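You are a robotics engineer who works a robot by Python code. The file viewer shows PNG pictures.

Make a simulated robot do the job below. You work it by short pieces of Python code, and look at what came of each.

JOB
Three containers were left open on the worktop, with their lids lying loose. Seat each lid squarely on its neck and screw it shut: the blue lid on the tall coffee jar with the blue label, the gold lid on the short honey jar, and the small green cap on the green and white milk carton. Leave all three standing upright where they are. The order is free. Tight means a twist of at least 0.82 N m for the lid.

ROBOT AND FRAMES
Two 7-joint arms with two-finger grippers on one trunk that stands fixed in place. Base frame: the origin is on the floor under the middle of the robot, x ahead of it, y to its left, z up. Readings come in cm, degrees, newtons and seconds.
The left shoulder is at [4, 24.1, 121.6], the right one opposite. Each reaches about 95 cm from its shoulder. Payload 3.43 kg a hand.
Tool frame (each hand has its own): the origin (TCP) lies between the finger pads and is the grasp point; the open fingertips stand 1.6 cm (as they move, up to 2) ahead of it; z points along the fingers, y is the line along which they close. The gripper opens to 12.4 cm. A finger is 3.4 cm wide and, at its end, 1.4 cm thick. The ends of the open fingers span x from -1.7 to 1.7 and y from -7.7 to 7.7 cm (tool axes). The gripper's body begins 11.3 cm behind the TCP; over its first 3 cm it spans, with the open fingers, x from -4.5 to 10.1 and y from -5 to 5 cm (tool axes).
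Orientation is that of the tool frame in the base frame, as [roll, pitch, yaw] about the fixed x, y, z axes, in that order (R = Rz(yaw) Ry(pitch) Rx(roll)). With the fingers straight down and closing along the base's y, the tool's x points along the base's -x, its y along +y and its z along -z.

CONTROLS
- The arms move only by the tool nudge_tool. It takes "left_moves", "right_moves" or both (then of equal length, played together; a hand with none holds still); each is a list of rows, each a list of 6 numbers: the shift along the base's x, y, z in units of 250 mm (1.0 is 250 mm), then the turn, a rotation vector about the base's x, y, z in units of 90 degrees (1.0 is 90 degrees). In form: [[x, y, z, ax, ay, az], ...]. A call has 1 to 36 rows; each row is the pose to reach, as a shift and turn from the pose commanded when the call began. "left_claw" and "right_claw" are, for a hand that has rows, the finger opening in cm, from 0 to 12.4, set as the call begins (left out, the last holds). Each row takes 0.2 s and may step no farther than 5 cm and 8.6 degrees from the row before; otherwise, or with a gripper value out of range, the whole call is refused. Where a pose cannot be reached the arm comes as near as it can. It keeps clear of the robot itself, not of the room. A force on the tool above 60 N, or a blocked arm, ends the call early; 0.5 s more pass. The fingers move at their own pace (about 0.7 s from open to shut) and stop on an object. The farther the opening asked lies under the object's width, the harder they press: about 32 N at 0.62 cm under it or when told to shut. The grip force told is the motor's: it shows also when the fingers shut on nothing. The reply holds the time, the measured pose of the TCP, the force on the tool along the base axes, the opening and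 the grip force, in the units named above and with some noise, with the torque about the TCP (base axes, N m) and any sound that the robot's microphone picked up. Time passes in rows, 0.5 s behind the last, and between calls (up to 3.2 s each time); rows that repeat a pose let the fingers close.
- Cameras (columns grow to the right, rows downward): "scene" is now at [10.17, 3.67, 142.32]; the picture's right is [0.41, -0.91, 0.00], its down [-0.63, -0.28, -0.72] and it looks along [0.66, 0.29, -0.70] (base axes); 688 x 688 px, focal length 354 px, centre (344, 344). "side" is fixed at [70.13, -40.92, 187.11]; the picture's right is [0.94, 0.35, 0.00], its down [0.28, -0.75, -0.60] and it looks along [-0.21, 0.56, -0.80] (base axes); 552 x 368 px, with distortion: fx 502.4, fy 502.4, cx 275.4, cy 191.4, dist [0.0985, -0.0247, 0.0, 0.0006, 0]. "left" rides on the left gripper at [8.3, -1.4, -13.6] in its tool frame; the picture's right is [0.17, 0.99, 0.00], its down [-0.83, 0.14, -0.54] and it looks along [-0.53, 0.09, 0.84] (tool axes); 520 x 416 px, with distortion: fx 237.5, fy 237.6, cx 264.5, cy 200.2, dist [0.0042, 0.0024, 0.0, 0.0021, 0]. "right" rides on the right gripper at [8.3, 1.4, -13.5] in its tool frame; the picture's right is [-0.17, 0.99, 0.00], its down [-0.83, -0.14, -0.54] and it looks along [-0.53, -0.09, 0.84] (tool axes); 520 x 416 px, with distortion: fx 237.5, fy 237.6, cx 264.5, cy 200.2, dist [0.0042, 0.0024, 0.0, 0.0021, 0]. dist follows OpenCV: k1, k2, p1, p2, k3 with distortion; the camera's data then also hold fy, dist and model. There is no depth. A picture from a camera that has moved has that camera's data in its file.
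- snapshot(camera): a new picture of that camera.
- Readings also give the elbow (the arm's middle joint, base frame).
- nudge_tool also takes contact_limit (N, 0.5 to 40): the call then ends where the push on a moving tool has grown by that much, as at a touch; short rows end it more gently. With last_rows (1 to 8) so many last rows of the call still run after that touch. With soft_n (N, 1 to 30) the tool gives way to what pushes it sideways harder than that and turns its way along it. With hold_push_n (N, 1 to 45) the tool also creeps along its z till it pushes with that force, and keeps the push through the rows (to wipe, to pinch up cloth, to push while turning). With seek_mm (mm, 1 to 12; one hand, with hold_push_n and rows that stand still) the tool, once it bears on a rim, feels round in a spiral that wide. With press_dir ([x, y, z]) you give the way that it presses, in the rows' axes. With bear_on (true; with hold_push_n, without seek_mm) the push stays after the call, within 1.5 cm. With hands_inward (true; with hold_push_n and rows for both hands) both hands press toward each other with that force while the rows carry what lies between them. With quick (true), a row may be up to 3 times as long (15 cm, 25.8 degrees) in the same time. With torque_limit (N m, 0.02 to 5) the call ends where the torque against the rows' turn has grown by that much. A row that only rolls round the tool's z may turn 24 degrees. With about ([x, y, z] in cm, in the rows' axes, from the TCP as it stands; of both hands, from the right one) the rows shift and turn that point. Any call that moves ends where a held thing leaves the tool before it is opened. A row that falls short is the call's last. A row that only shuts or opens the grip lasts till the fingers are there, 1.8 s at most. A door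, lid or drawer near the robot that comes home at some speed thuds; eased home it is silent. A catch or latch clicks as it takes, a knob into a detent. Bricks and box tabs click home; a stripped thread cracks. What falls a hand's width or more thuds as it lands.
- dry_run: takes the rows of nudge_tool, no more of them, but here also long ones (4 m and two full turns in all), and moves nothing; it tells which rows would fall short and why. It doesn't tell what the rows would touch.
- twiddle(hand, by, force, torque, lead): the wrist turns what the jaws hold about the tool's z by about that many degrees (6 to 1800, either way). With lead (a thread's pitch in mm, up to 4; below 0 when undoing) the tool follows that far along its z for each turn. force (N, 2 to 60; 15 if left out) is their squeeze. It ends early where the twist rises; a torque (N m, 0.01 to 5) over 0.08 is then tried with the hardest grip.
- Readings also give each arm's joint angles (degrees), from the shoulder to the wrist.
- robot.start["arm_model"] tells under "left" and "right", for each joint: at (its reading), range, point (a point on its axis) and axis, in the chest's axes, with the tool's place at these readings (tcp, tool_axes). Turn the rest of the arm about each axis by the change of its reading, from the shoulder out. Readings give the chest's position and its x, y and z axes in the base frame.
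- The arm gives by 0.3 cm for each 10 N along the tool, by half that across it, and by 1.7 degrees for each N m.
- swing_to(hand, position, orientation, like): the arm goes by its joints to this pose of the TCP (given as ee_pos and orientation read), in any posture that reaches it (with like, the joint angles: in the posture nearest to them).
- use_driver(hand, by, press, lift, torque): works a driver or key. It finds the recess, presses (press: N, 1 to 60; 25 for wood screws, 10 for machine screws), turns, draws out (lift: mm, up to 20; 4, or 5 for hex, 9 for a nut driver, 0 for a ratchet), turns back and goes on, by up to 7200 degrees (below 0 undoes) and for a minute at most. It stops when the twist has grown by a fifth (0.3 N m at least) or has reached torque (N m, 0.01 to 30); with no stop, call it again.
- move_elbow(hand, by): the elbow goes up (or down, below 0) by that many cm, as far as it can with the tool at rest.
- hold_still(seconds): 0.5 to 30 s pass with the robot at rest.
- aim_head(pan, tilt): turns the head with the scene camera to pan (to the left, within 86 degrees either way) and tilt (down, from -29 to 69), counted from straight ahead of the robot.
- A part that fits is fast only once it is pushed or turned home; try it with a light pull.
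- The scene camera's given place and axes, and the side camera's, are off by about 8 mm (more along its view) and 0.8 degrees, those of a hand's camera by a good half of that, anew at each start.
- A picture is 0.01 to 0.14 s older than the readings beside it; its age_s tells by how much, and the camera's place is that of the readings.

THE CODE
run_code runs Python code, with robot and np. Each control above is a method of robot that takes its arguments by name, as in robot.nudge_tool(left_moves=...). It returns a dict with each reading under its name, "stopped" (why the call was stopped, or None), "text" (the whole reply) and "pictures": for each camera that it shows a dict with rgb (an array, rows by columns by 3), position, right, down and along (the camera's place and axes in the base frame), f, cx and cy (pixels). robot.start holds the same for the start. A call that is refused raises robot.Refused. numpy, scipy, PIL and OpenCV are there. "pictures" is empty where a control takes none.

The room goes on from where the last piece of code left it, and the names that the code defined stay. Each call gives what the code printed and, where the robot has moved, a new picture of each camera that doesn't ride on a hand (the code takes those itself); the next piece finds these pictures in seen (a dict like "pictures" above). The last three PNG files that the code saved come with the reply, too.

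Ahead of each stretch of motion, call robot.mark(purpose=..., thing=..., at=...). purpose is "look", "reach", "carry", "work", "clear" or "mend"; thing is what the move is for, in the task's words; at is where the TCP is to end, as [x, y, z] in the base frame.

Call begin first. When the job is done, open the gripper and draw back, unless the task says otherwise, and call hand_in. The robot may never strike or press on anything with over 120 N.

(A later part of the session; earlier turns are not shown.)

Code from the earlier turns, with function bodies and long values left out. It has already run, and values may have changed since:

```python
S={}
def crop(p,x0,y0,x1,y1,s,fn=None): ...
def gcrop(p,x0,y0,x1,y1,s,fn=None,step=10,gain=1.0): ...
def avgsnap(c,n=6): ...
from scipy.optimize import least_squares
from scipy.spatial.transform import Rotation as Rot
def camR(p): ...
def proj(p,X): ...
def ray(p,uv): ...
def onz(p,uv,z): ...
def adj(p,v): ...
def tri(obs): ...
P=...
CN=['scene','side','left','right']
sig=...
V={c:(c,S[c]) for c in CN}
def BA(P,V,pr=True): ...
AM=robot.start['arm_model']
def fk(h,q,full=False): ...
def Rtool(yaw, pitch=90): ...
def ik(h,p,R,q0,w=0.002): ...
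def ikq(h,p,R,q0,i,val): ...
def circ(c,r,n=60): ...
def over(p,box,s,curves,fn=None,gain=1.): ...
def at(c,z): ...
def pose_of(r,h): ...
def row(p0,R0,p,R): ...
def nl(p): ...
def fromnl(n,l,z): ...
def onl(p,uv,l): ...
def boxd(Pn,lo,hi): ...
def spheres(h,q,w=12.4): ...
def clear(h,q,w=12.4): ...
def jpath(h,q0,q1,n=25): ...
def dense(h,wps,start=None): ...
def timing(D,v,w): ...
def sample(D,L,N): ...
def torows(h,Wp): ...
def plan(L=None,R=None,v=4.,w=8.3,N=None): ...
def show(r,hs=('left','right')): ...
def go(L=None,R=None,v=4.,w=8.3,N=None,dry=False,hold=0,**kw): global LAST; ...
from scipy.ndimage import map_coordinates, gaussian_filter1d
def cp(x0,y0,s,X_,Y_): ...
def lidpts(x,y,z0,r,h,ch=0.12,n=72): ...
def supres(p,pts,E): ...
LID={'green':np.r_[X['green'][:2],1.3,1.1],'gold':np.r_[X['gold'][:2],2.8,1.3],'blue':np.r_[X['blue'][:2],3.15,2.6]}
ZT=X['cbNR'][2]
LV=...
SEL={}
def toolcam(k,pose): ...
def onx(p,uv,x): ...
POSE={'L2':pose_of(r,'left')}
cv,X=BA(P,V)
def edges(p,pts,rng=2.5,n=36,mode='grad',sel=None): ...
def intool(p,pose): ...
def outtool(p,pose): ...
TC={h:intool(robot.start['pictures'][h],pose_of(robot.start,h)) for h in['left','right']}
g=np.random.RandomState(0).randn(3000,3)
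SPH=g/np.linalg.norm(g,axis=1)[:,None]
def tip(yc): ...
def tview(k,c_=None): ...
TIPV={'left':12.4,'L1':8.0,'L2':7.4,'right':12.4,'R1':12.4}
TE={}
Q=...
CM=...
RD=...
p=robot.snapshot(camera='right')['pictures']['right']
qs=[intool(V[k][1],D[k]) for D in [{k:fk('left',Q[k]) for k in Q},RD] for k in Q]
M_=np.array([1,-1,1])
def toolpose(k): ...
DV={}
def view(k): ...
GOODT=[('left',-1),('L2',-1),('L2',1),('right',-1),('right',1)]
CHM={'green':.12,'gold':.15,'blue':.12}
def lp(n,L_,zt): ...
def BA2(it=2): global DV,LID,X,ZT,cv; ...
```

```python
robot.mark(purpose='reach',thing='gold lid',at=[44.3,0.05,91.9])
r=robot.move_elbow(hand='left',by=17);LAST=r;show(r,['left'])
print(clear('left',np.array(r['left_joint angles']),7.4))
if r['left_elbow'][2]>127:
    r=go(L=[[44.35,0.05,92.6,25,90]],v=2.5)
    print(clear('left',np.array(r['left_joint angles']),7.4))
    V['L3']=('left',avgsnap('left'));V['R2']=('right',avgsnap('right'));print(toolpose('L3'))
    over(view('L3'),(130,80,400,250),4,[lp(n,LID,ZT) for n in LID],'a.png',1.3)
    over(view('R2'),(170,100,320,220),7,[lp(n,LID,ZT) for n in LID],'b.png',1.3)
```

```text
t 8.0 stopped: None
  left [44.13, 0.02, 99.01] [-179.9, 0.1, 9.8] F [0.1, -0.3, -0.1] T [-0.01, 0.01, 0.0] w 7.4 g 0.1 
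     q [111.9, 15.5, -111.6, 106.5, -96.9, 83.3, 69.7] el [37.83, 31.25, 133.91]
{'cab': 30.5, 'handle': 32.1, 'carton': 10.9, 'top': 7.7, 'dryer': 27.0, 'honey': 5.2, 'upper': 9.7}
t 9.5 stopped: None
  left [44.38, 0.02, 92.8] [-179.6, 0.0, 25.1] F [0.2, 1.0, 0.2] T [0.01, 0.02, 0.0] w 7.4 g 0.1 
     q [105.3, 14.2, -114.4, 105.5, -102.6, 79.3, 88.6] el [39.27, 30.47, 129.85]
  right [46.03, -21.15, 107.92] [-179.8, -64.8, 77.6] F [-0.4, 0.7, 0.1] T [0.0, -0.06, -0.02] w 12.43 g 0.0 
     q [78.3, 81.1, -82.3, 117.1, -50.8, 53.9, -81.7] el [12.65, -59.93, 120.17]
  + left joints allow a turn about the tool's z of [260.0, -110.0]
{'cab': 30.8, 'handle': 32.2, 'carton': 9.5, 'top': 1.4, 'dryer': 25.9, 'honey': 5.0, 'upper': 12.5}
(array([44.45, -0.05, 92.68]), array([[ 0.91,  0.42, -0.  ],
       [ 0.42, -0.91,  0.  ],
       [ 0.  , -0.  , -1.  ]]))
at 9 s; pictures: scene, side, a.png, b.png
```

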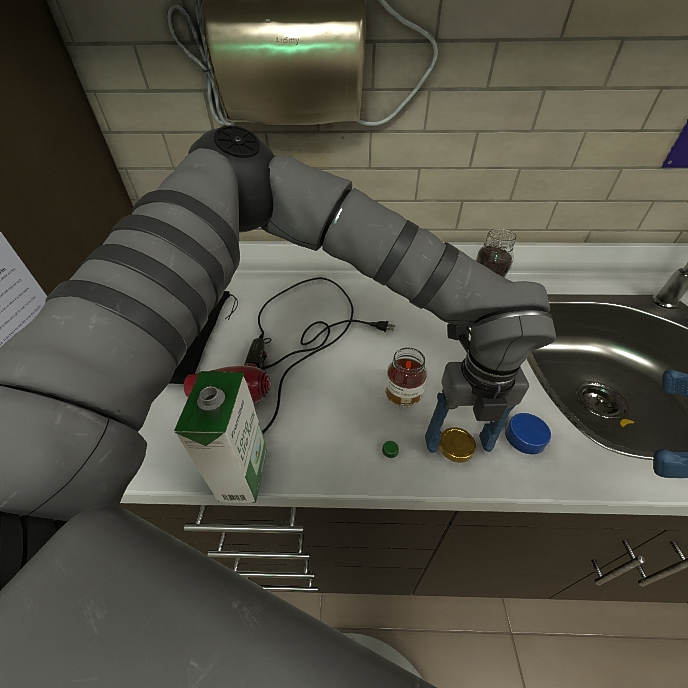

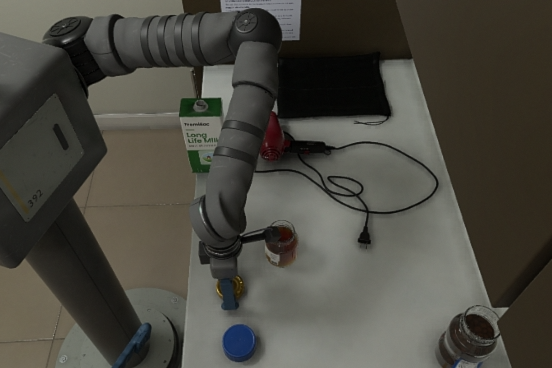

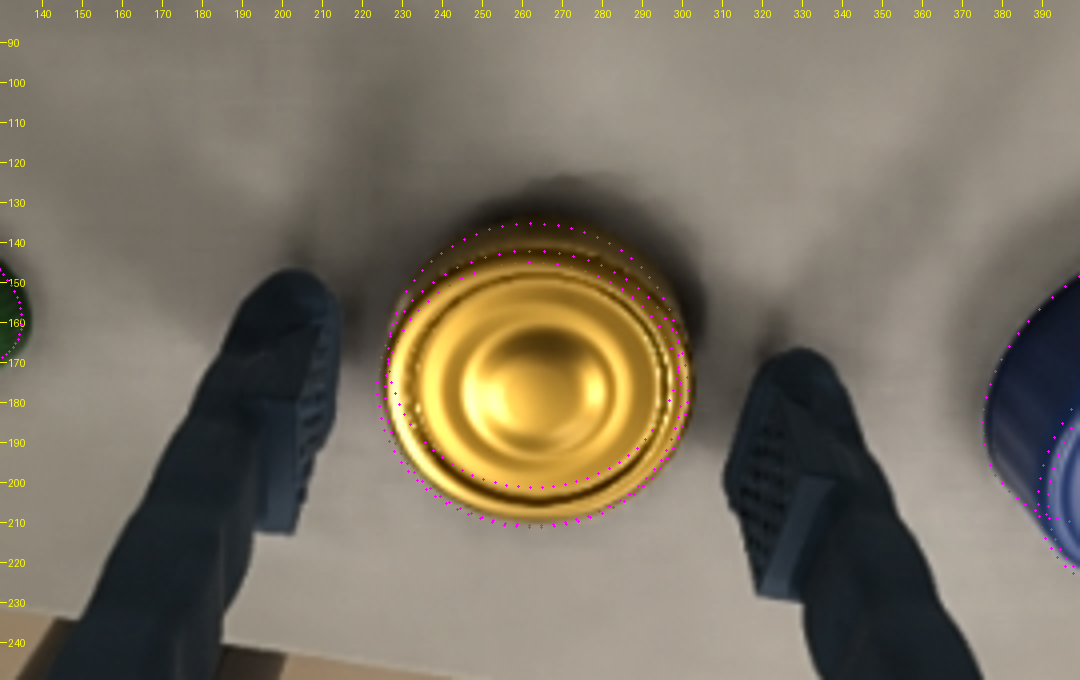

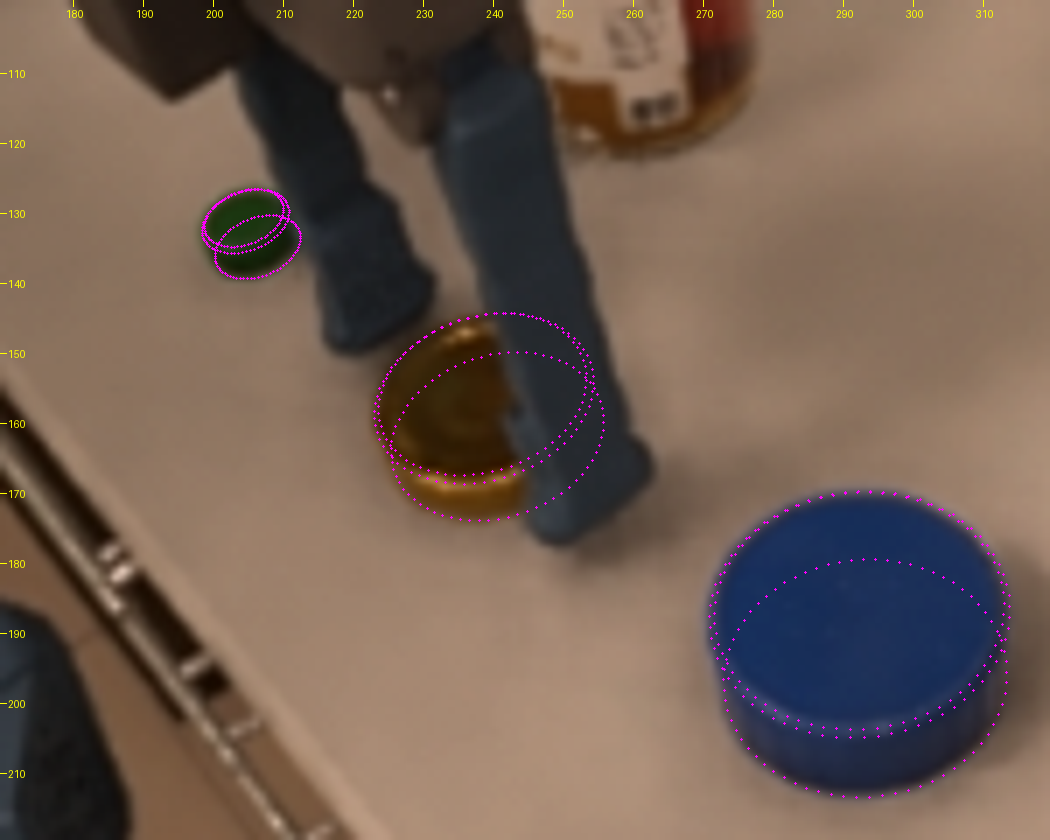

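```python
for n in LID: LV[n].append('L3')
for k in['L1','L2','L3']: SEL['gold',k]=lambda a: not 200<a<340
BA2(3)
t,Rm=toolpose('L3')
def fitlid(k,n,x0,sel=None,mode=None,free=(0,1),rng=(4,2,2),tool=True,par=None):
    p=tview(k) if tool else view(k);r_,h_=LID[n][2:] if par is None else par;x=np.array(x0,float);free=list(free)
    def pts(x):
        a=lidpts(0,0,0,r_,h_,CHM[n]);return (a*[1,1,-1] if tool else a)+x
    def put(v): y=x.copy();y[free]=v;return y
    for rg in rng:
        E=edges(p,pts(x),rng=rg,n=72,sel=sel,mode=mode or('gold' if n=='gold' else 'grad'))
        so=least_squares(lambda v:supres(p,pts(put(v)),E),x[free],loss='soft_l1',f_scale=.3);x=put(so.x)
    return x,round(float(np.median(abs(so.fun))),2),pts(x)
print(fitlid('L3','gold',[0,0,t[2]-ZT],sel=SEL['gold','L3'])[:2],t)
```

```text
ZT 89.77250479866389 0.10540065262204532
scene [-0.91  0.23 -1.2  -0.28  0.22 -0.47] [0.32 0.21 0.2  0.21 0.31 0.18]
side [-0.05 -0.05  1.35  0.27  0.13 -0.39] [0.38 0.36 0.29 0.19 0.21 0.18]
left [-0.01  0.46  0.04  0.27 -0.05 -0.19] [0.08 0.06 0.1  0.15 0.14 0.17]
right [ 0.01 -0.35 -0.13  0.26  0.3   0.85] [0.1  0.07 0.13 0.14 0.15 0.18]
{'L1': array([ 0.05,  0.01,  0.03,  0.05, -0.15,  0.01]), 'L2': array([-0.  , -0.08,  0.01, -0.06,  0.06, -0.04]), 'L3': array([-0.05,  0.02, -0.06,  0.01,  0.03, -0.  ]), 'R1': array([ 0.04,  0.  , -0.02,  0.01, -0.06, -0.01]), 'left': array([-0.  , -0.01, -0.  , -0.01,  0.  ,  0.  ]), 'right': array([-0.01,  0.  ,  0.01,  0.02,  0.06,  0.03])}
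green [39.18  9.79  1.3   1.08] [0.06 0.06 0.02 0.06] {'scene': 0.15, 'side': 0.18, 'left': 0.14, 'right': 0.18, 'L1': 0.26, 'R1': 0.24, 'L2': 0.19, 'L3': 0.35}
gold [44.3   0.04  2.81  1.62] [0.05 0.05 0.02 0.07] {'scene': 0.41, 'side': 0.26, 'left': 0.51, 'right': 0.27, 'L1': 0.92, 'R1': 0.26, 'L2': 0.52, 'L3': 0.72}
blue [ 50.74 -10.25   3.16   2.68] [0.07 0.07 0.02 0.06] {'scene': 0.23, 'side': 0.5, 'left': 0.34, 'right': 0.18, 'L1': 0.94, 'R1': 0.24, 'L2': 0.39, 'L3': 0.53}
honey [51.48 11.34 99.32] [0.08 0.08 0.13] {'scene': [-0.1, 0.1], 'side': [-0.4, 0.4], 'left': [-0.2, 0.7], 'L1': [-0.3, 0.1], 'R1': [-0.2, 0.3]}
coffee [ 89.73   2.24 106.05] [0.17 0.18 0.19] {'scene': [0.2, 0.2], 'side': [0.1, -0.2], 'right': [-0.1, -0.1]}
spout [ 26.18  29.62 109.98] [0.11 0.13 0.19] {'scene': [0.2, 0.0], 'side': [0.1, -0.1], 'left': [0.1, -0.1]}
cNR [ 23.12  25.25 108.69] [0.1  0.1  0.15] {'scene': [-0.0, 0.2], 'side': [0.4, 0.6], 'left': [0.1, -0.1], 'R1': [0.1, -0.6]}
cFR [ 31.46  28.79 108.6 ] [0.12 0.12 0.19] {'scene': [-0.0, 0.0], 'side': [-0.2, 0.1], 'left': [0.0, 0.2]}
cFL [ 29.19  33.85 108.91] [0.13 0.16 0.21] {'scene': [-0.1, 0.1], 'side': [0.3, -0.5], 'left': [-0.4, -0.2]}
cNL [ 20.91  30.58 108.82] [0.11 0.12 0.15] {'scene': [-0.1, -0.1], 'side': [0.0, 0.1], 'left': [-0.1, 0.1], 'R1': [-0.1, 0.1]}
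cbNR [23.14 25.4  89.71] [0.1  0.12 0.17] {'scene': [-0.2, -0.2], 'side': [0.1, -0.2], 'left': [-0.0, -0.1], 'right': [-0.6, -0.1], 'R1': [0.3, 0.0], 'L1': [0.2, 0.4]}
{('left', -1): array([-0.3, -0.6, -0.3]), ('L2', -1): array([-0.9, -0.4,  0.6]), ('L2', 1): array([ 0. , -0. , -0.6]), ('right', -1): array([ 0. , -0. , -0.4]), ('right', 1): array([ 0.9,  0.3, -0.8])}
(array([-0.03, -0.07,  2.91]), 0.3) [44.45 -0.05 92.68]
at 9 s; pictures: none, as the robot has not moved
```

```python
r=go(L=[[44.32,0.08,91.87,25,90]],N=3,contact_limit=4)
def grip(h,w,n=1):
    global LAST
    r=robot.nudge_tool(**{h+'_moves':[[0]*6]*n,h+'_claw':w});LAST=r;show(r,[h]);return r
r=grip('left',4.6,2)
V['L4']=('left',avgsnap('left'));t,Rm=toolpose('L4');print(t)
SG=lambda a: 35<a<150
x,e,pts=fitlid('L4','gold',[0,0,t[2]-ZT],sel=SG);print(x,e)
over(tview('L4'),(170,110,360,250),5,[pts],'a.png',1.3)
```

```text
t 10.4 stopped: None
  left [44.37, 0.04, 91.91] [-179.7, -0.1, 25.2] F [-0.7, -1.0, 2.0] T [-0.13, -0.03, -0.01] w 7.4 g 0.7 
     q [104.6, 14.1, -114.7, 105.5, -103.3, 78.7, 89.1] el [39.47, 30.17, 129.62]
  right [46.03, -21.14, 107.92] [-179.8, -64.8, 77.6] F [0.9, -0.1, 1.0] T [-0.01, 0.01, -0.01] w 12.43 g 0.1 
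     q [78.3, 81.1, -82.3, 117.1, -50.8, 53.9, -81.7] el [12.65, -59.93, 120.17]
  + left joints allow a turn about the tool's z of [260.0, -110.0]
t 11.4 stopped: None
  left [44.38, 0.02, 91.91] [179.9, -0.1, 25.0] F [0.7, -1.0, 3.1] T [-0.09, -0.04, 0.03] w 5.93 g 31.6 
     q [104.5, 14.3, -114.7, 105.6, -103.4, 78.5, 89.3] el [39.24, 30.23, 129.45]
  + left_mean force [0.75, -1.27, 2.86]
  + right_mean force [-0.12, 0.18, 0.1]
  + left joints allow a turn about the tool's z of [260.0, -110.0]
[44.42 -0.24 91.9 ]
[-0.05 -0.01  2.12] 0.19
at 11 s; pictures: scene, side, a.png
```

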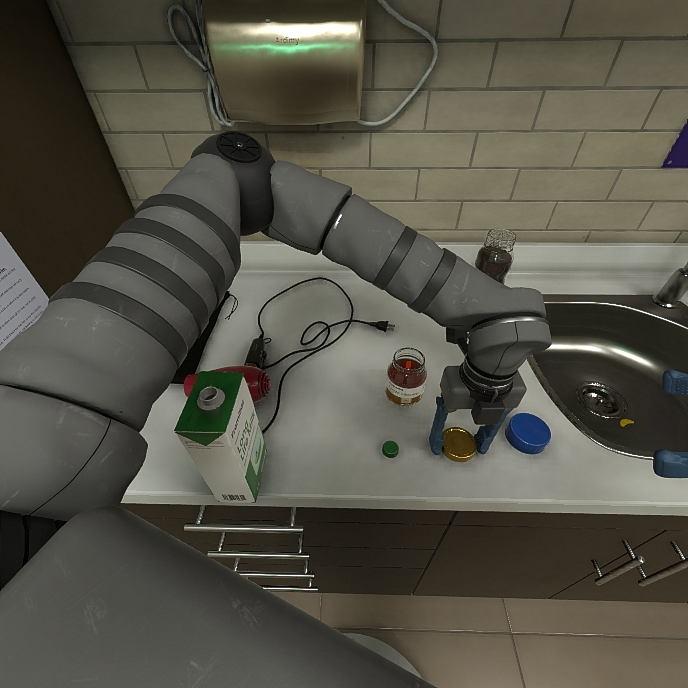

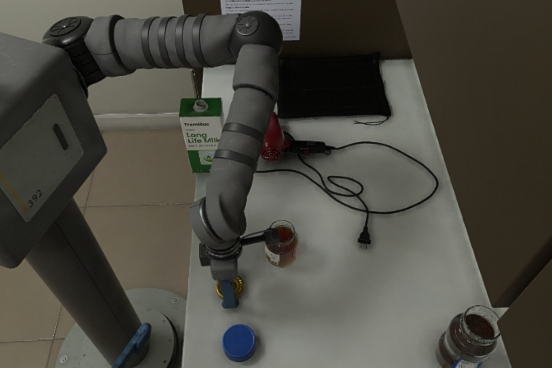

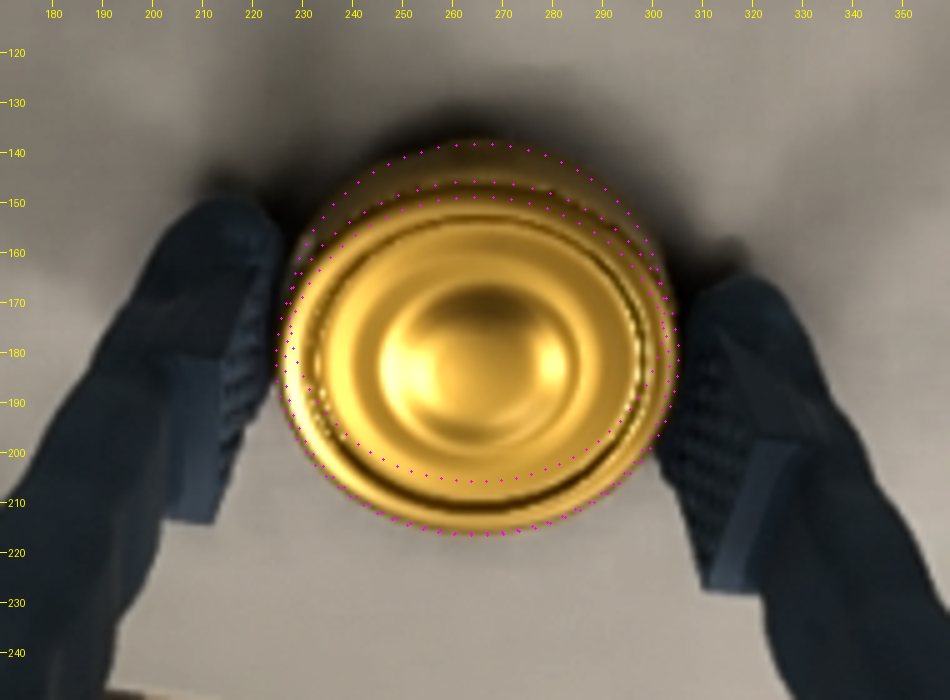

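```python
HJ=np.array([51.5,11.35,0])
def back(c,z,yaw,pitch,d,up=0): 
    return [c[0]-d*np.cos(np.radians(yaw)),c[1]-d*np.sin(np.radians(yaw)),z+up,yaw,pitch]
Lw=[[44.4,0.2,97,42,90],[46,2.8,104,75,90],[51.5,11.35,106.5,115,90]]
Rw=[[48.5,-13,102.5,82,22],back(HJ,93.8,85,19,7,1)]
go(L=Lw,R=Rw,dry=True)
go(L=Lw,R=Rw+[back(HJ,93.8,85,19,0)],dry=True)
pl=plan(Lw,Rw);print(np.c_[pl['left'],pl['right']])
```

```text
13 rows every row is in reach
  left [ 117.   29. -111.   99.  -97.   96.  150.] 0.0 [ 34.25  39.59 135.64] {'cab': 25.4, 'handle': 29.0, 'carton': 9.5, 'top': 1.5, 'dryer': 24.7, 'honey': 4.8, 'upper': 8.3}
  right [ 67.  42. -89. 102. -50.  27. -80.] 0.0 [ 31.12 -46.07 110.02] {'cab': 65.4, 'handle': 68.8, 'carton': 25.1, 'top': 3.5, 'dryer': 26.5, 'honey': 4.3, 'upper': 34.1}
13 rows every row is in reach
  left [ 117.   29. -111.   99.  -97.   96.  150.] 0.0 [ 34.25  39.59 135.64] {'cab': 25.4, 'handle': 29.0, 'carton': 9.5, 'top': 1.5, 'dryer': 24.7, 'honey': 4.8, 'upper': 8.3}
  right [ 69.  32. -93.  97. -51.  21. -74.] 0.0 [ 34.57 -40.6  109.56] {'cab': 59.2, 'handle': 63.4, 'carton': 19.6, 'top': 2.5, 'dryer': 20.0, 'honey': 0.5, 'upper': 34.1}
[[ 44.32   0.08  92.77  27.73  90.    46.26 -20.33 107.48  78.42  24.7 ]
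 [ 44.34   0.11  94.5   33.18  90.    46.76 -18.98 106.45  79.25  24.1 ]
 [ 44.4    0.19  96.84  41.36  90.    47.47 -16.9  104.95  80.42  23.25]
 [ 44.55   0.45  98.94  49.55  90.    48.09 -14.74 103.53  81.41  22.5 ]
 [ 44.9    1.01 100.96  57.73  90.    48.6  -12.49 102.22  82.14  21.87]
 [ 45.38   1.8  102.69  65.91  90.    49.06 -10.18 100.97  82.77  21.31]
 [ 45.94   2.7  103.91  74.09  90.    49.49  -7.85  99.78  83.36  20.78]
 [ 46.62   3.79 104.7   82.27  90.    49.88  -5.48  98.64  83.89  20.3 ]
 [ 47.56   5.25 105.4   90.45  90.    50.22  -3.07  97.56  84.35  19.87]
 [ 48.71   7.03 105.98  98.64  90.    50.51  -0.62  96.56  84.7   19.5 ]
 [ 50.03   9.08 106.36 106.82  90.    50.74   1.86  95.64  84.92  19.21]
 [ 51.    10.57 106.48 112.27  90.    50.85   3.53  95.07  84.99  19.06]
 [ 51.5   11.35 106.5  115.    90.    50.89   4.38  94.8   85.    19.  ]]
at 11 s; pictures: scene, side
```

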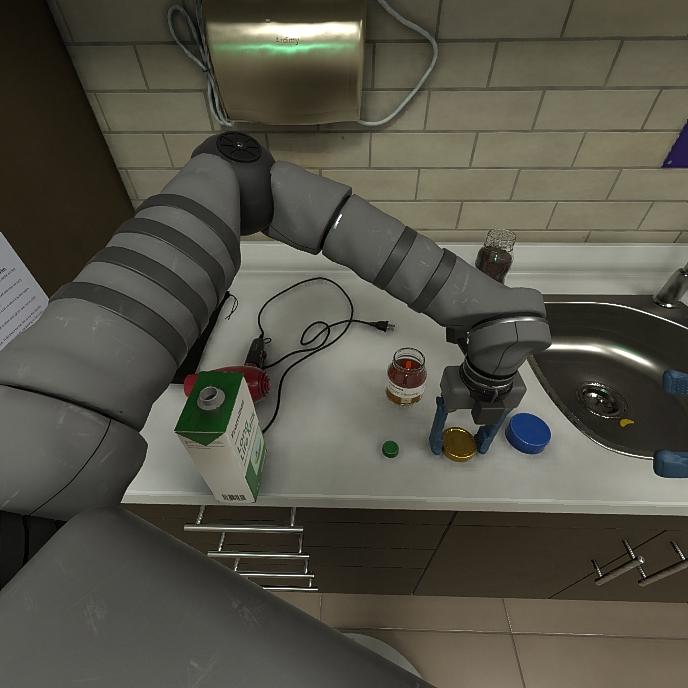

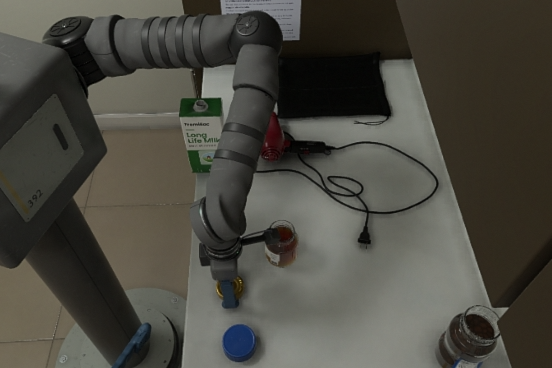

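```python
robot.mark(purpose='carry',thing='gold lid',at=[51.5,11.35,100.6])
Lw=[[44.4,0.2,97,38,90],[46,2.8,104,62,90],[50.5,9.8,107,98,90],[51.5,11.35,106.5,122,90]]
Rw=[[48.5,-13,102.8,82,22],back(HJ,93.8,85,19,7,1.2),back(HJ,93.8,85,19,0)]
r=go(L=Lw,R=Rw,N=16,right_claw=10.5)
V['L5']=('left',avgsnap('left'));V['R3']=('right',avgsnap('right'))
print(toolpose('L5')[0],fk('left',r['left_joint angles'])[0],toolpose('R3')[0],fk('right',r['right_joint angles'])[0])
x,e,pts=fitlid('L5','gold',[0,0,2.05],sel=SG);print(x,e)
t,Rm=toolpose('L5');cur=[pts@Rm.T+t,circ(X['honey'],2.6),circ(at(HJ,96),3.4)]
over(view('L5'),(170,80,360,250),5,cur,'a.png',1.3);over(view('R3'),(130,0,400,280),4,cur,'b.png',1.5)
```

```text
t 15.2 stopped: None
  left [51.34, 11.23, 106.54] [-179.7, -0.2, 122.1] F [0.5, 0.6, 0.0] T [-0.02, 0.0, -0.03] w 5.93 g 31.8 
     q [117.3, 29.1, -111.4, 99.2, -96.1, 95.6, 156.6] el [34.31, 39.52, 135.85]
  right [51.51, 11.27, 93.65] [-179.9, -71.3, 84.7] F [0.0, 0.7, -0.3] T [0.01, 0.0, -0.01] w 10.47 g 0.0 
     q [69.0, 31.7, -93.7, 96.7, -49.0, 20.6, -75.7] el [34.57, -40.78, 109.42]
  + left joints allow a turn about the tool's z of [320.0, -10.0]
  + right joints allow a turn about the tool's z of [350.0, -110.0]
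[ 51.39  11.04 106.46] [ 51.35  11.18 106.63] [51.47 11.16 93.66] [51.58 11.15 93.7 ]
[ 0.04 -0.04  2.05] 0.15
at 15 s; pictures: scene, side, a.png, b.png
```

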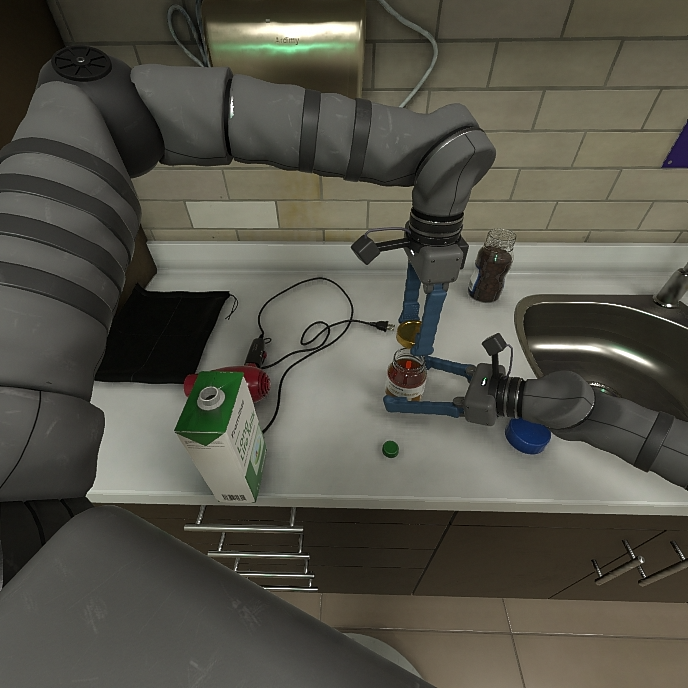

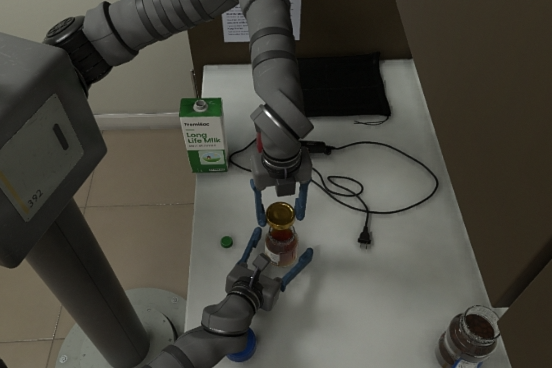

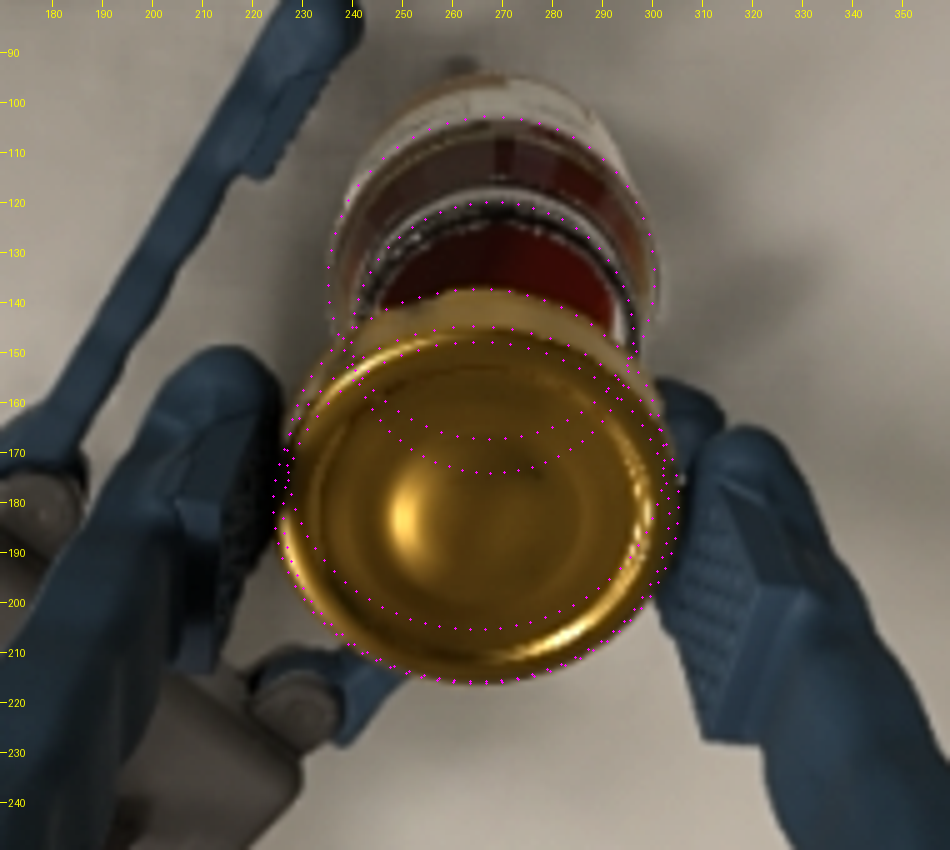

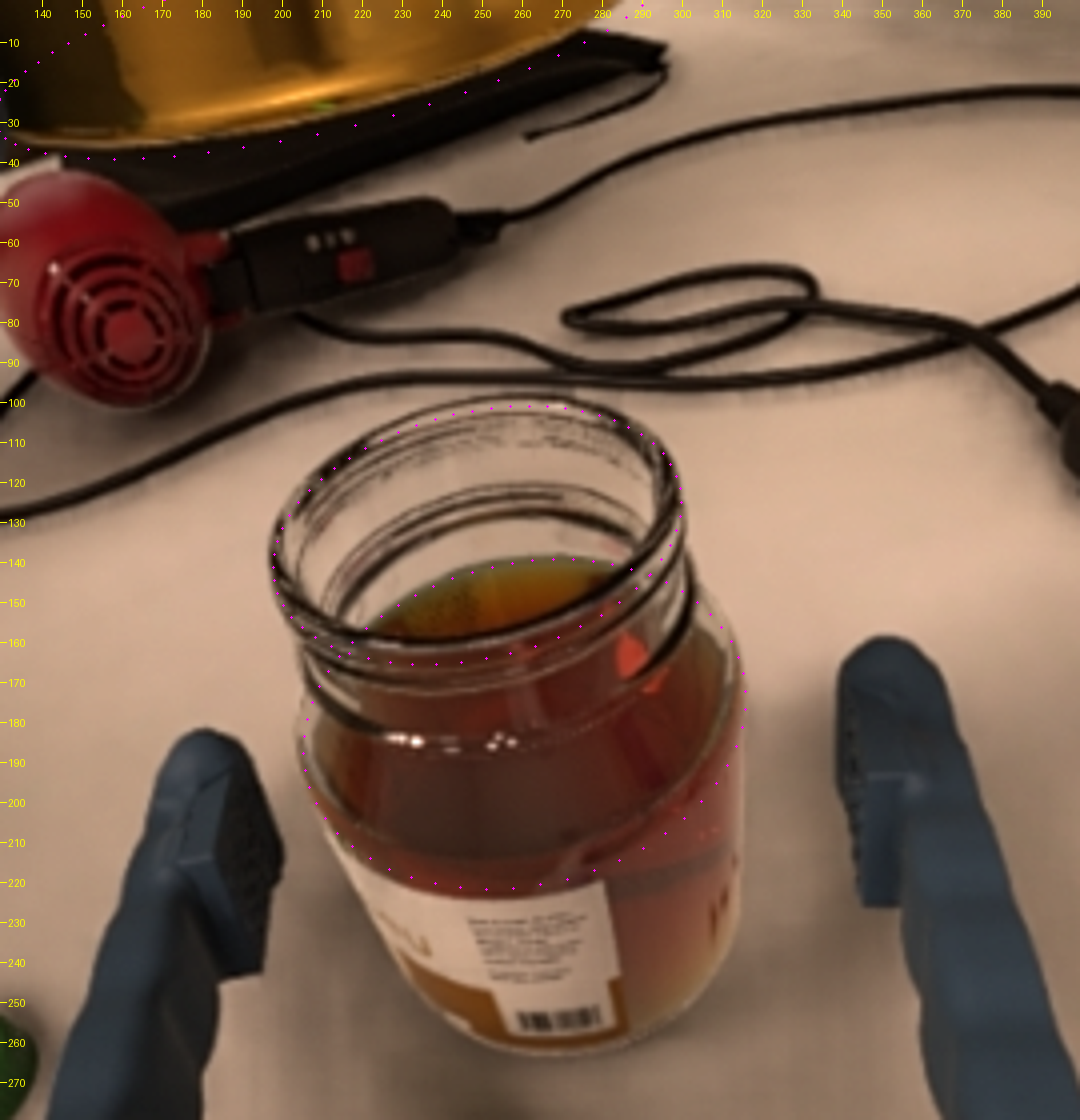

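```python
r=go(L=[[51.55,11.45,102.7,122,90]],R=[back(HJ,93.8,85,19,0)],N=4,right_claw=5.5)
V['L6']=('left',avgsnap('left'));V['R4']=('right',avgsnap('right'))
print(toolpose('L6')[0],fk('left',r['left_joint angles'])[0],toolpose('R4')[0],fk('right',r['right_joint angles'])[0])
x,e,pts=fitlid('L6','gold',[0,0,2.02],sel=SG);print(x,e)
t,Rm=pose_of(r,'left');cur=[pts@Rm.T+t,circ(at(HJ,99.45),2.6)]
over(view('L6'),(170,80,360,250),5,cur,'a.png',1.3);over(view('R4'),(140,0,350,210),5,cur,'b.png',1.5)
```

```text
t 16.6 stopped: None
  left [51.46, 11.44, 102.62] [-179.7, -0.2, 122.1] F [-0.5, 0.1, 0.6] T [-0.03, 0.01, -0.02] w 5.93 g 32.3 
     q [113.4, 29.4, -112.4, 100.2, -98.5, 91.9, 159.3] el [34.92, 39.62, 133.81]
  right [51.5, 11.26, 93.66] [-179.9, -71.3, 84.7] F [-0.4, -0.3, -0.1] T [0.01, -0.03, 0.04] w 6.73 g 31.9 
     q [69.1, 31.8, -93.8, 96.8, -49.1, 20.5, -75.6] el [34.41, -40.26, 109.66]
  + left joints allow a turn about the tool's z of [330.0, -10.0]
  + right joints allow a turn about the tool's z of [350.0, -110.0]
[ 51.61  11.26 102.45] [ 51.59  11.4  102.63] [51.46 11.16 93.67] [51.6  11.08 93.7 ]
[ 0.06 -0.04  2.02] 0.11
at 17 s; pictures: scene, side, a.png, b.png
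```

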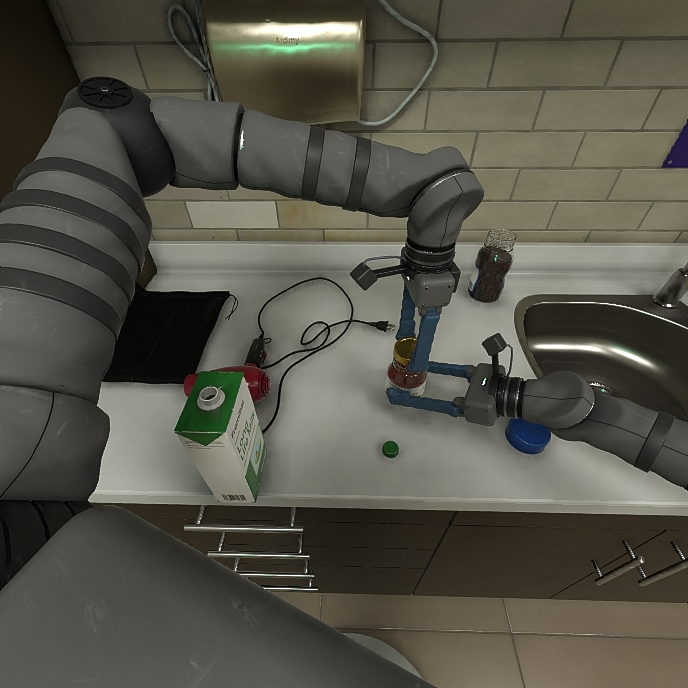

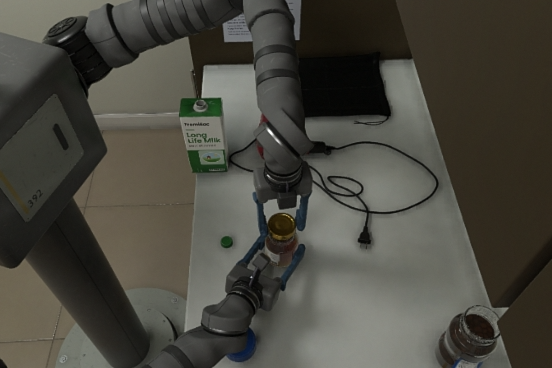

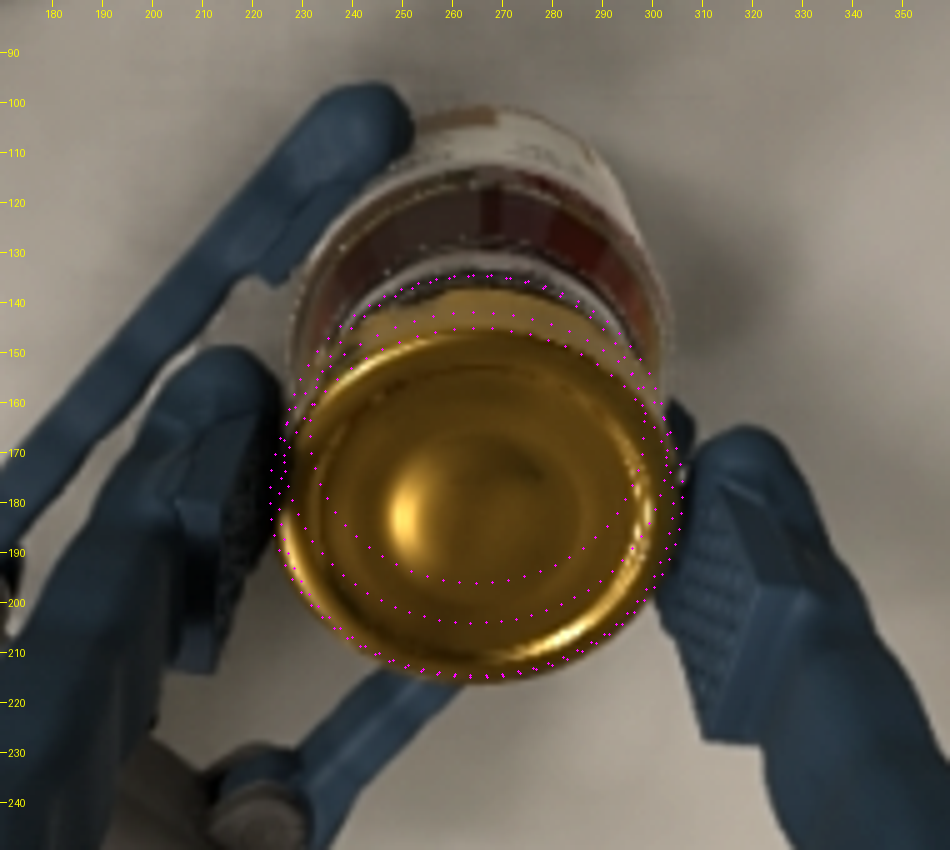

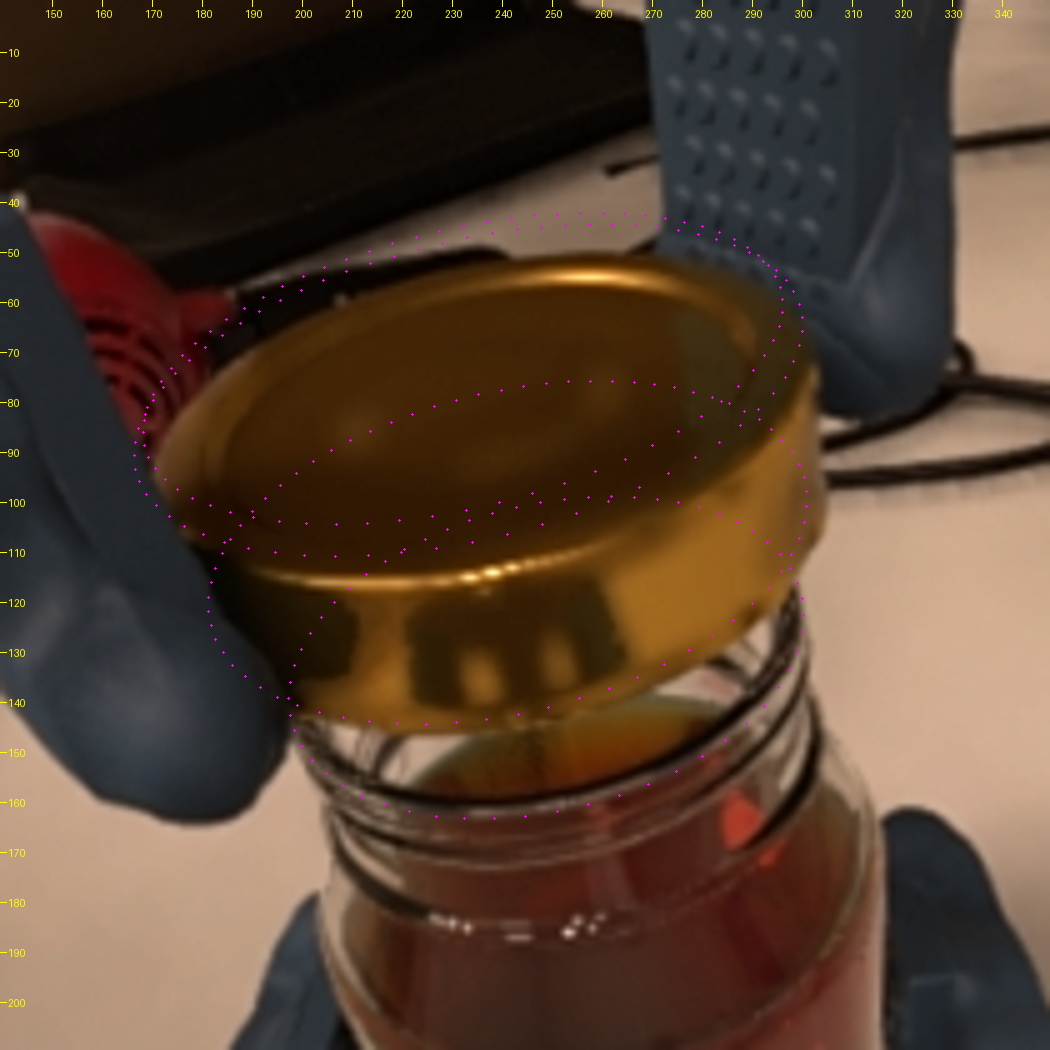

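```python
def fitm(model,x0,views,rng=(6,3,2),prior=None):
    # views: list of (cam, sel, mode)
    x=np.array(x0,float)
    for rg in rng:
        Es=[edges(p,model(x),rng=rg,n=72,sel=s,mode=m) for p,s,m in views]
        def f(v):
            r_=np.concatenate([supres(p,model(v),E) for (p,_,_),E in zip(views,Es)])
            return r_ if prior is None else np.r_[r_,(v-x0)/np.array(prior)*.3]
        so=least_squares(f,x,loss='soft_l1',f_scale=.4);x=so.x
    return x,[round(float(np.median(abs(supres(p,model(x),E)))),2) for (p,_,_),E in zip(views,Es)]
rim=lambda v:circ(v[:3],v[3],120)
xr,e=fitm(rim,[51.47,11.35,99.55,2.58],[(view('R3'),None,'dark'),(view('L5'),lambda a:190<a<355,'dark'),(view('L1'),None,'dark')],rng=(3,2,2));print(xr,e)
for rr in[2.5,2.55,2.6]: print(fitm(lambda v:circ(v,rr,120),xr[:3],[(view('R3'),None,'dark')],rng=(3,2)))
sl=lambda a:205<a or a<110
for rr in[2.78,2.82,2.86]:
    xl,e=fitm(lambda v:lidpts(v[0],v[1],v[2],rr,v[3],.15,120),[51.5,11.45,100.5,1.38],[(view('R4'),sl,'gold')]);print(rr,xl,e)
over(view('R4'),(140,0,350,210),5,[lidpts(*xl[:3],rr,xl[3],.15),rim(xr)],'b.png',1.5)
for hh in [1.35,1.45]:
  x,e,pts=fitlid('L6','gold',[0,0,2.02],sel=lambda a:35<a<150 or 240<a<300,par=(2.81,hh),free=(0,1,2));print(x,e)
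```

```text
[51.48 11.37 99.51  2.49] [0.5, 0.76, 0.43]
(array([51.49, 11.41, 99.48]), [0.45])
(array([51.48, 11.62, 99.34]), [0.47])
(array([51.47, 11.84, 99.2 ]), [0.44])
2.78 [ 51.5   11.24 100.62   1.33] [0.43]
2.82 [ 51.49  11.39 100.54   1.34] [0.38]
2.86 [ 51.48  11.54 100.45   1.37] [0.41]
[ 0.5  -0.12  1.19] 0.27
[ 0.45 -0.11  1.35] 0.32
at 17 s; pictures: b.png
```

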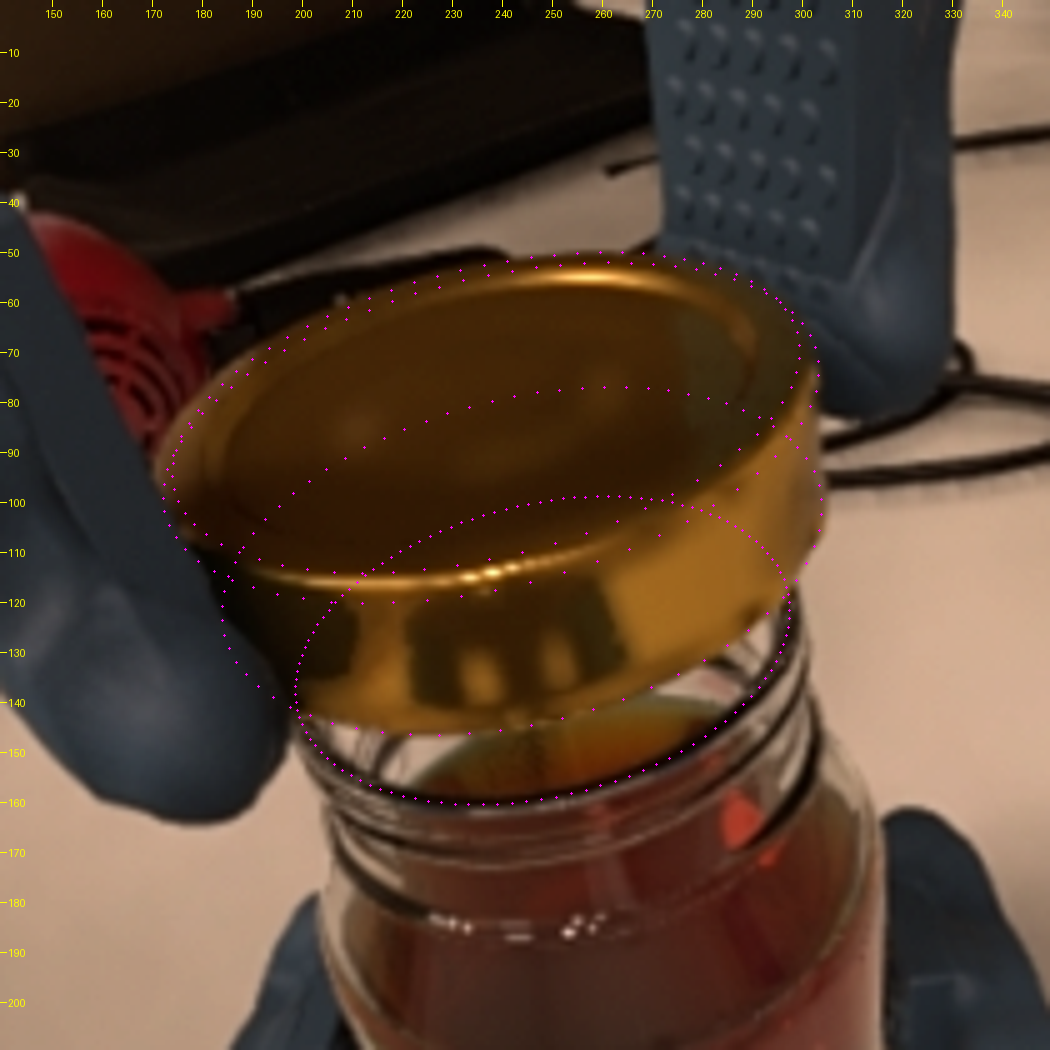

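```python
r=go(L=[[51.55,11.43,100.4,122,90]],N=10,contact_limit=4)
V['R5']=('right',avgsnap('right'))
xl,e=fitm(lambda v:lidpts(v[0],v[1],v[2],2.82,1.35,.15,120),[51.5,11.4,r['left_ee_pos'][2]-2.05],[(view('R5'),sl,'gold')]);print(xl,e)
over(view('R5'),(140,20,350,230),5,[lidpts(*xl[:3],2.82,1.35,.15),rim(xr)],'b.png',1.5)
```

```text
t 18.6 stopped: stopped in row 8 (left hand): the force on the tool changed by as much as was asked; the commanded pose now lies on the row's line, as far along as the tool got
  left [51.45, 11.33, 101.68] [-179.7, -0.2, 122.1] F [0.6, 0.0, 0.5] T [0.03, -0.03, 0.0] w 5.93 g 31.7 
     q [112.3, 29.4, -112.6, 100.6, -99.2, 91.0, 160.1] el [35.31, 39.63, 132.93]
  right [51.5, 11.26, 93.66] [-179.9, -71.3, 84.7] F [0.6, -0.2, -0.8] T [-0.01, -0.05, -0.04] w 6.73 g 32.1 
     q [69.1, 31.8, -93.8, 96.8, -49.1, 20.4, -75.6] el [34.41, -40.26, 109.66]
  + left joints allow a turn about the tool's z of [330.0, -10.0]
  + stopped in row 8 (left hand) the force on the tool changed by as much as was asked; the commanded pose now lies on the row's line, as far along as the tool got
[51.4  11.26 99.56] [0.51]
at 19 s; pictures: scene, side, b.png
```

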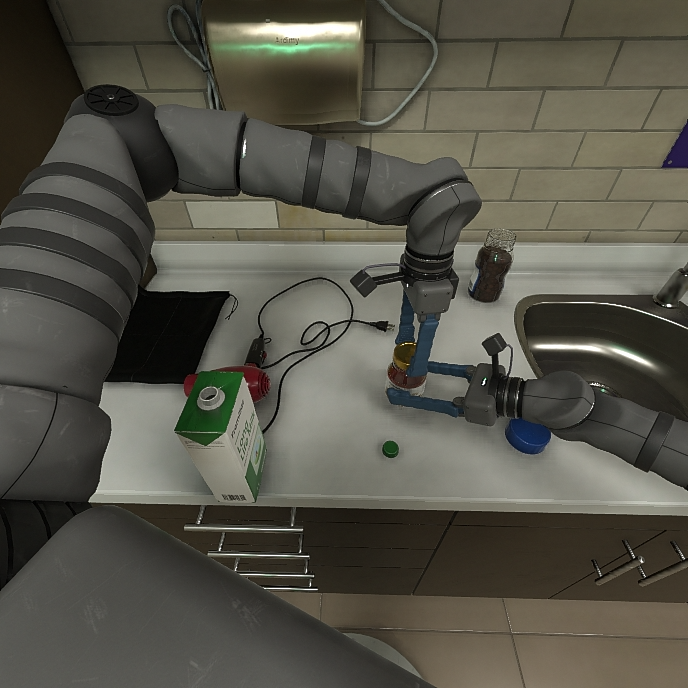

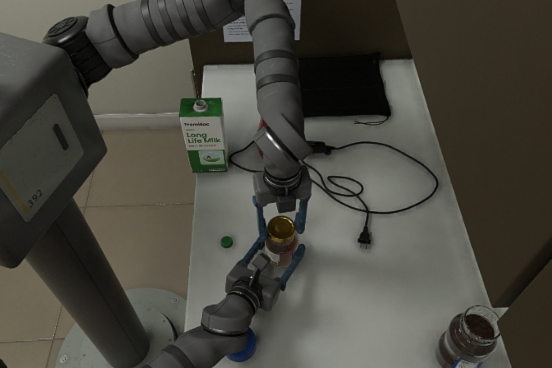

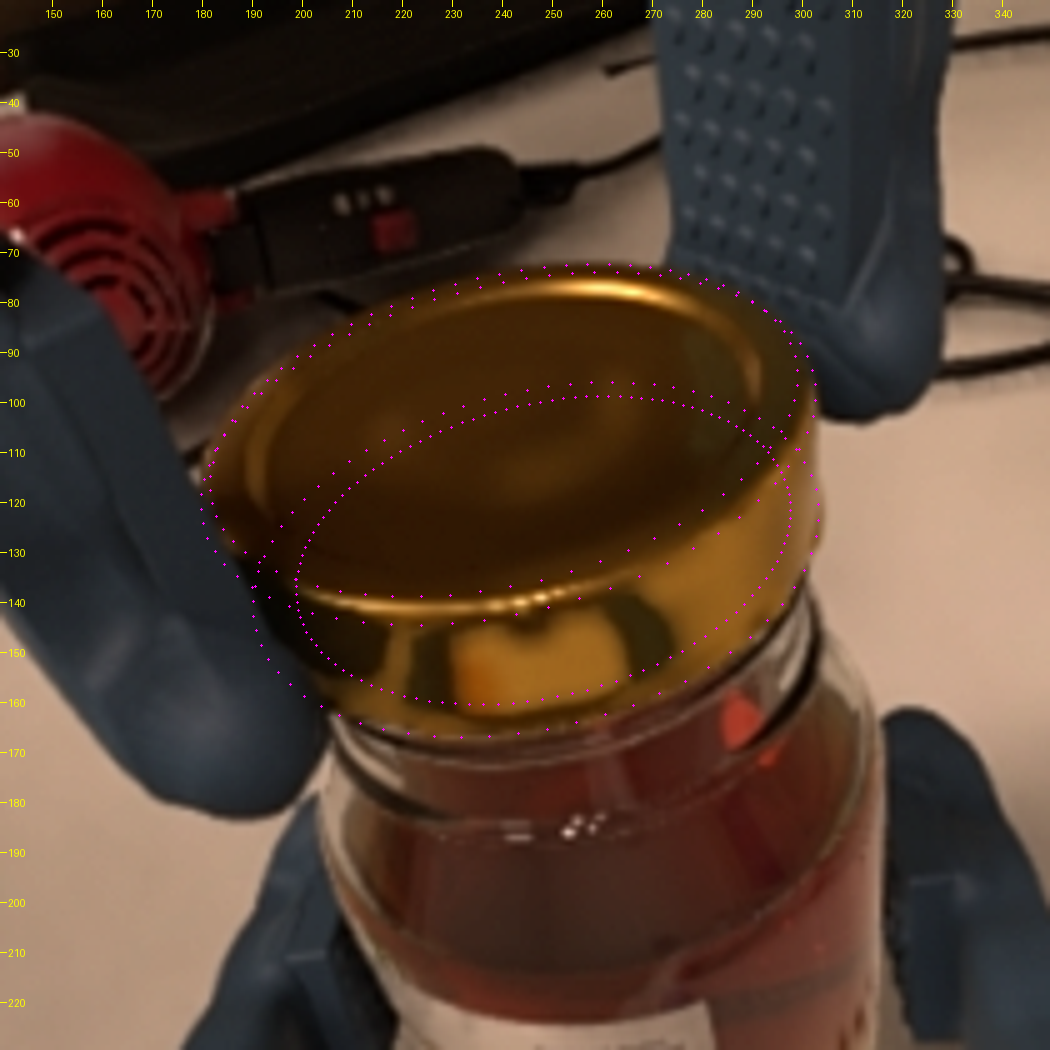

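```python
robot.mark(purpose='work',thing='gold lid',at=[51.5,11.4,100.5])
try:
    r=robot.nudge_tool(left_moves=[[.08/25,.1/25,0,0,0,0]]*3,hold_push_n=9,seek_mm=3)
except robot.Refused as ex:
    print(ex);r=robot.nudge_tool(left_moves=[[0]*6]*3,hold_push_n=9,seek_mm=3)
LAST=r;show(r)
V['R5']=('right',avgsnap('right'))
xl,e=fitm(lambda v:lidpts(v[0],v[1],v[2],2.82,1.35,.15,120),[51.5,11.4,r['left_ee_pos'][2]-2.05],[(view('R5'),sl,'gold')]);print(xl,e)
over(view('R5'),(140,20,350,230),5,[lidpts(*xl[:3],2.82,1.35,.15),rim(xr)],'b.png',1.5)
```

```text
t 36.4 stopped: None
  left [51.46, 11.35, 100.76] [180.0, 0.1, 121.3] F [4.2, -3.9, 7.3] T [-0.1, -0.07, 0.05] w 5.93 g 32.3 
     q [110.9, 30.2, -111.7, 101.5, -101.1, 90.7, 160.4] el [35.39, 40.01, 132.47]
  right [51.47, 11.08, 93.67] [179.4, -71.0, 85.3] F [-3.3, -0.5, 0.5] T [-0.16, -0.12, 0.04] w 6.73 g 31.5 
     q [69.3, 31.8, -94.1, 97.1, -49.2, 20.1, -75.3] el [34.55, -40.83, 109.99]
  + left_mean force [-0.58, 0.12, 7.68]
  + right_mean force [0.87, -0.19, 0.22]
  + left joints allow a turn about the tool's z of [330.0, -10.0]
  + the left tool went since the first touch [-0.14, 0.02, 0.0]
[51.21 11.35 98.83] [0.31]
at 36 s; pictures: scene, side, b.png
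```

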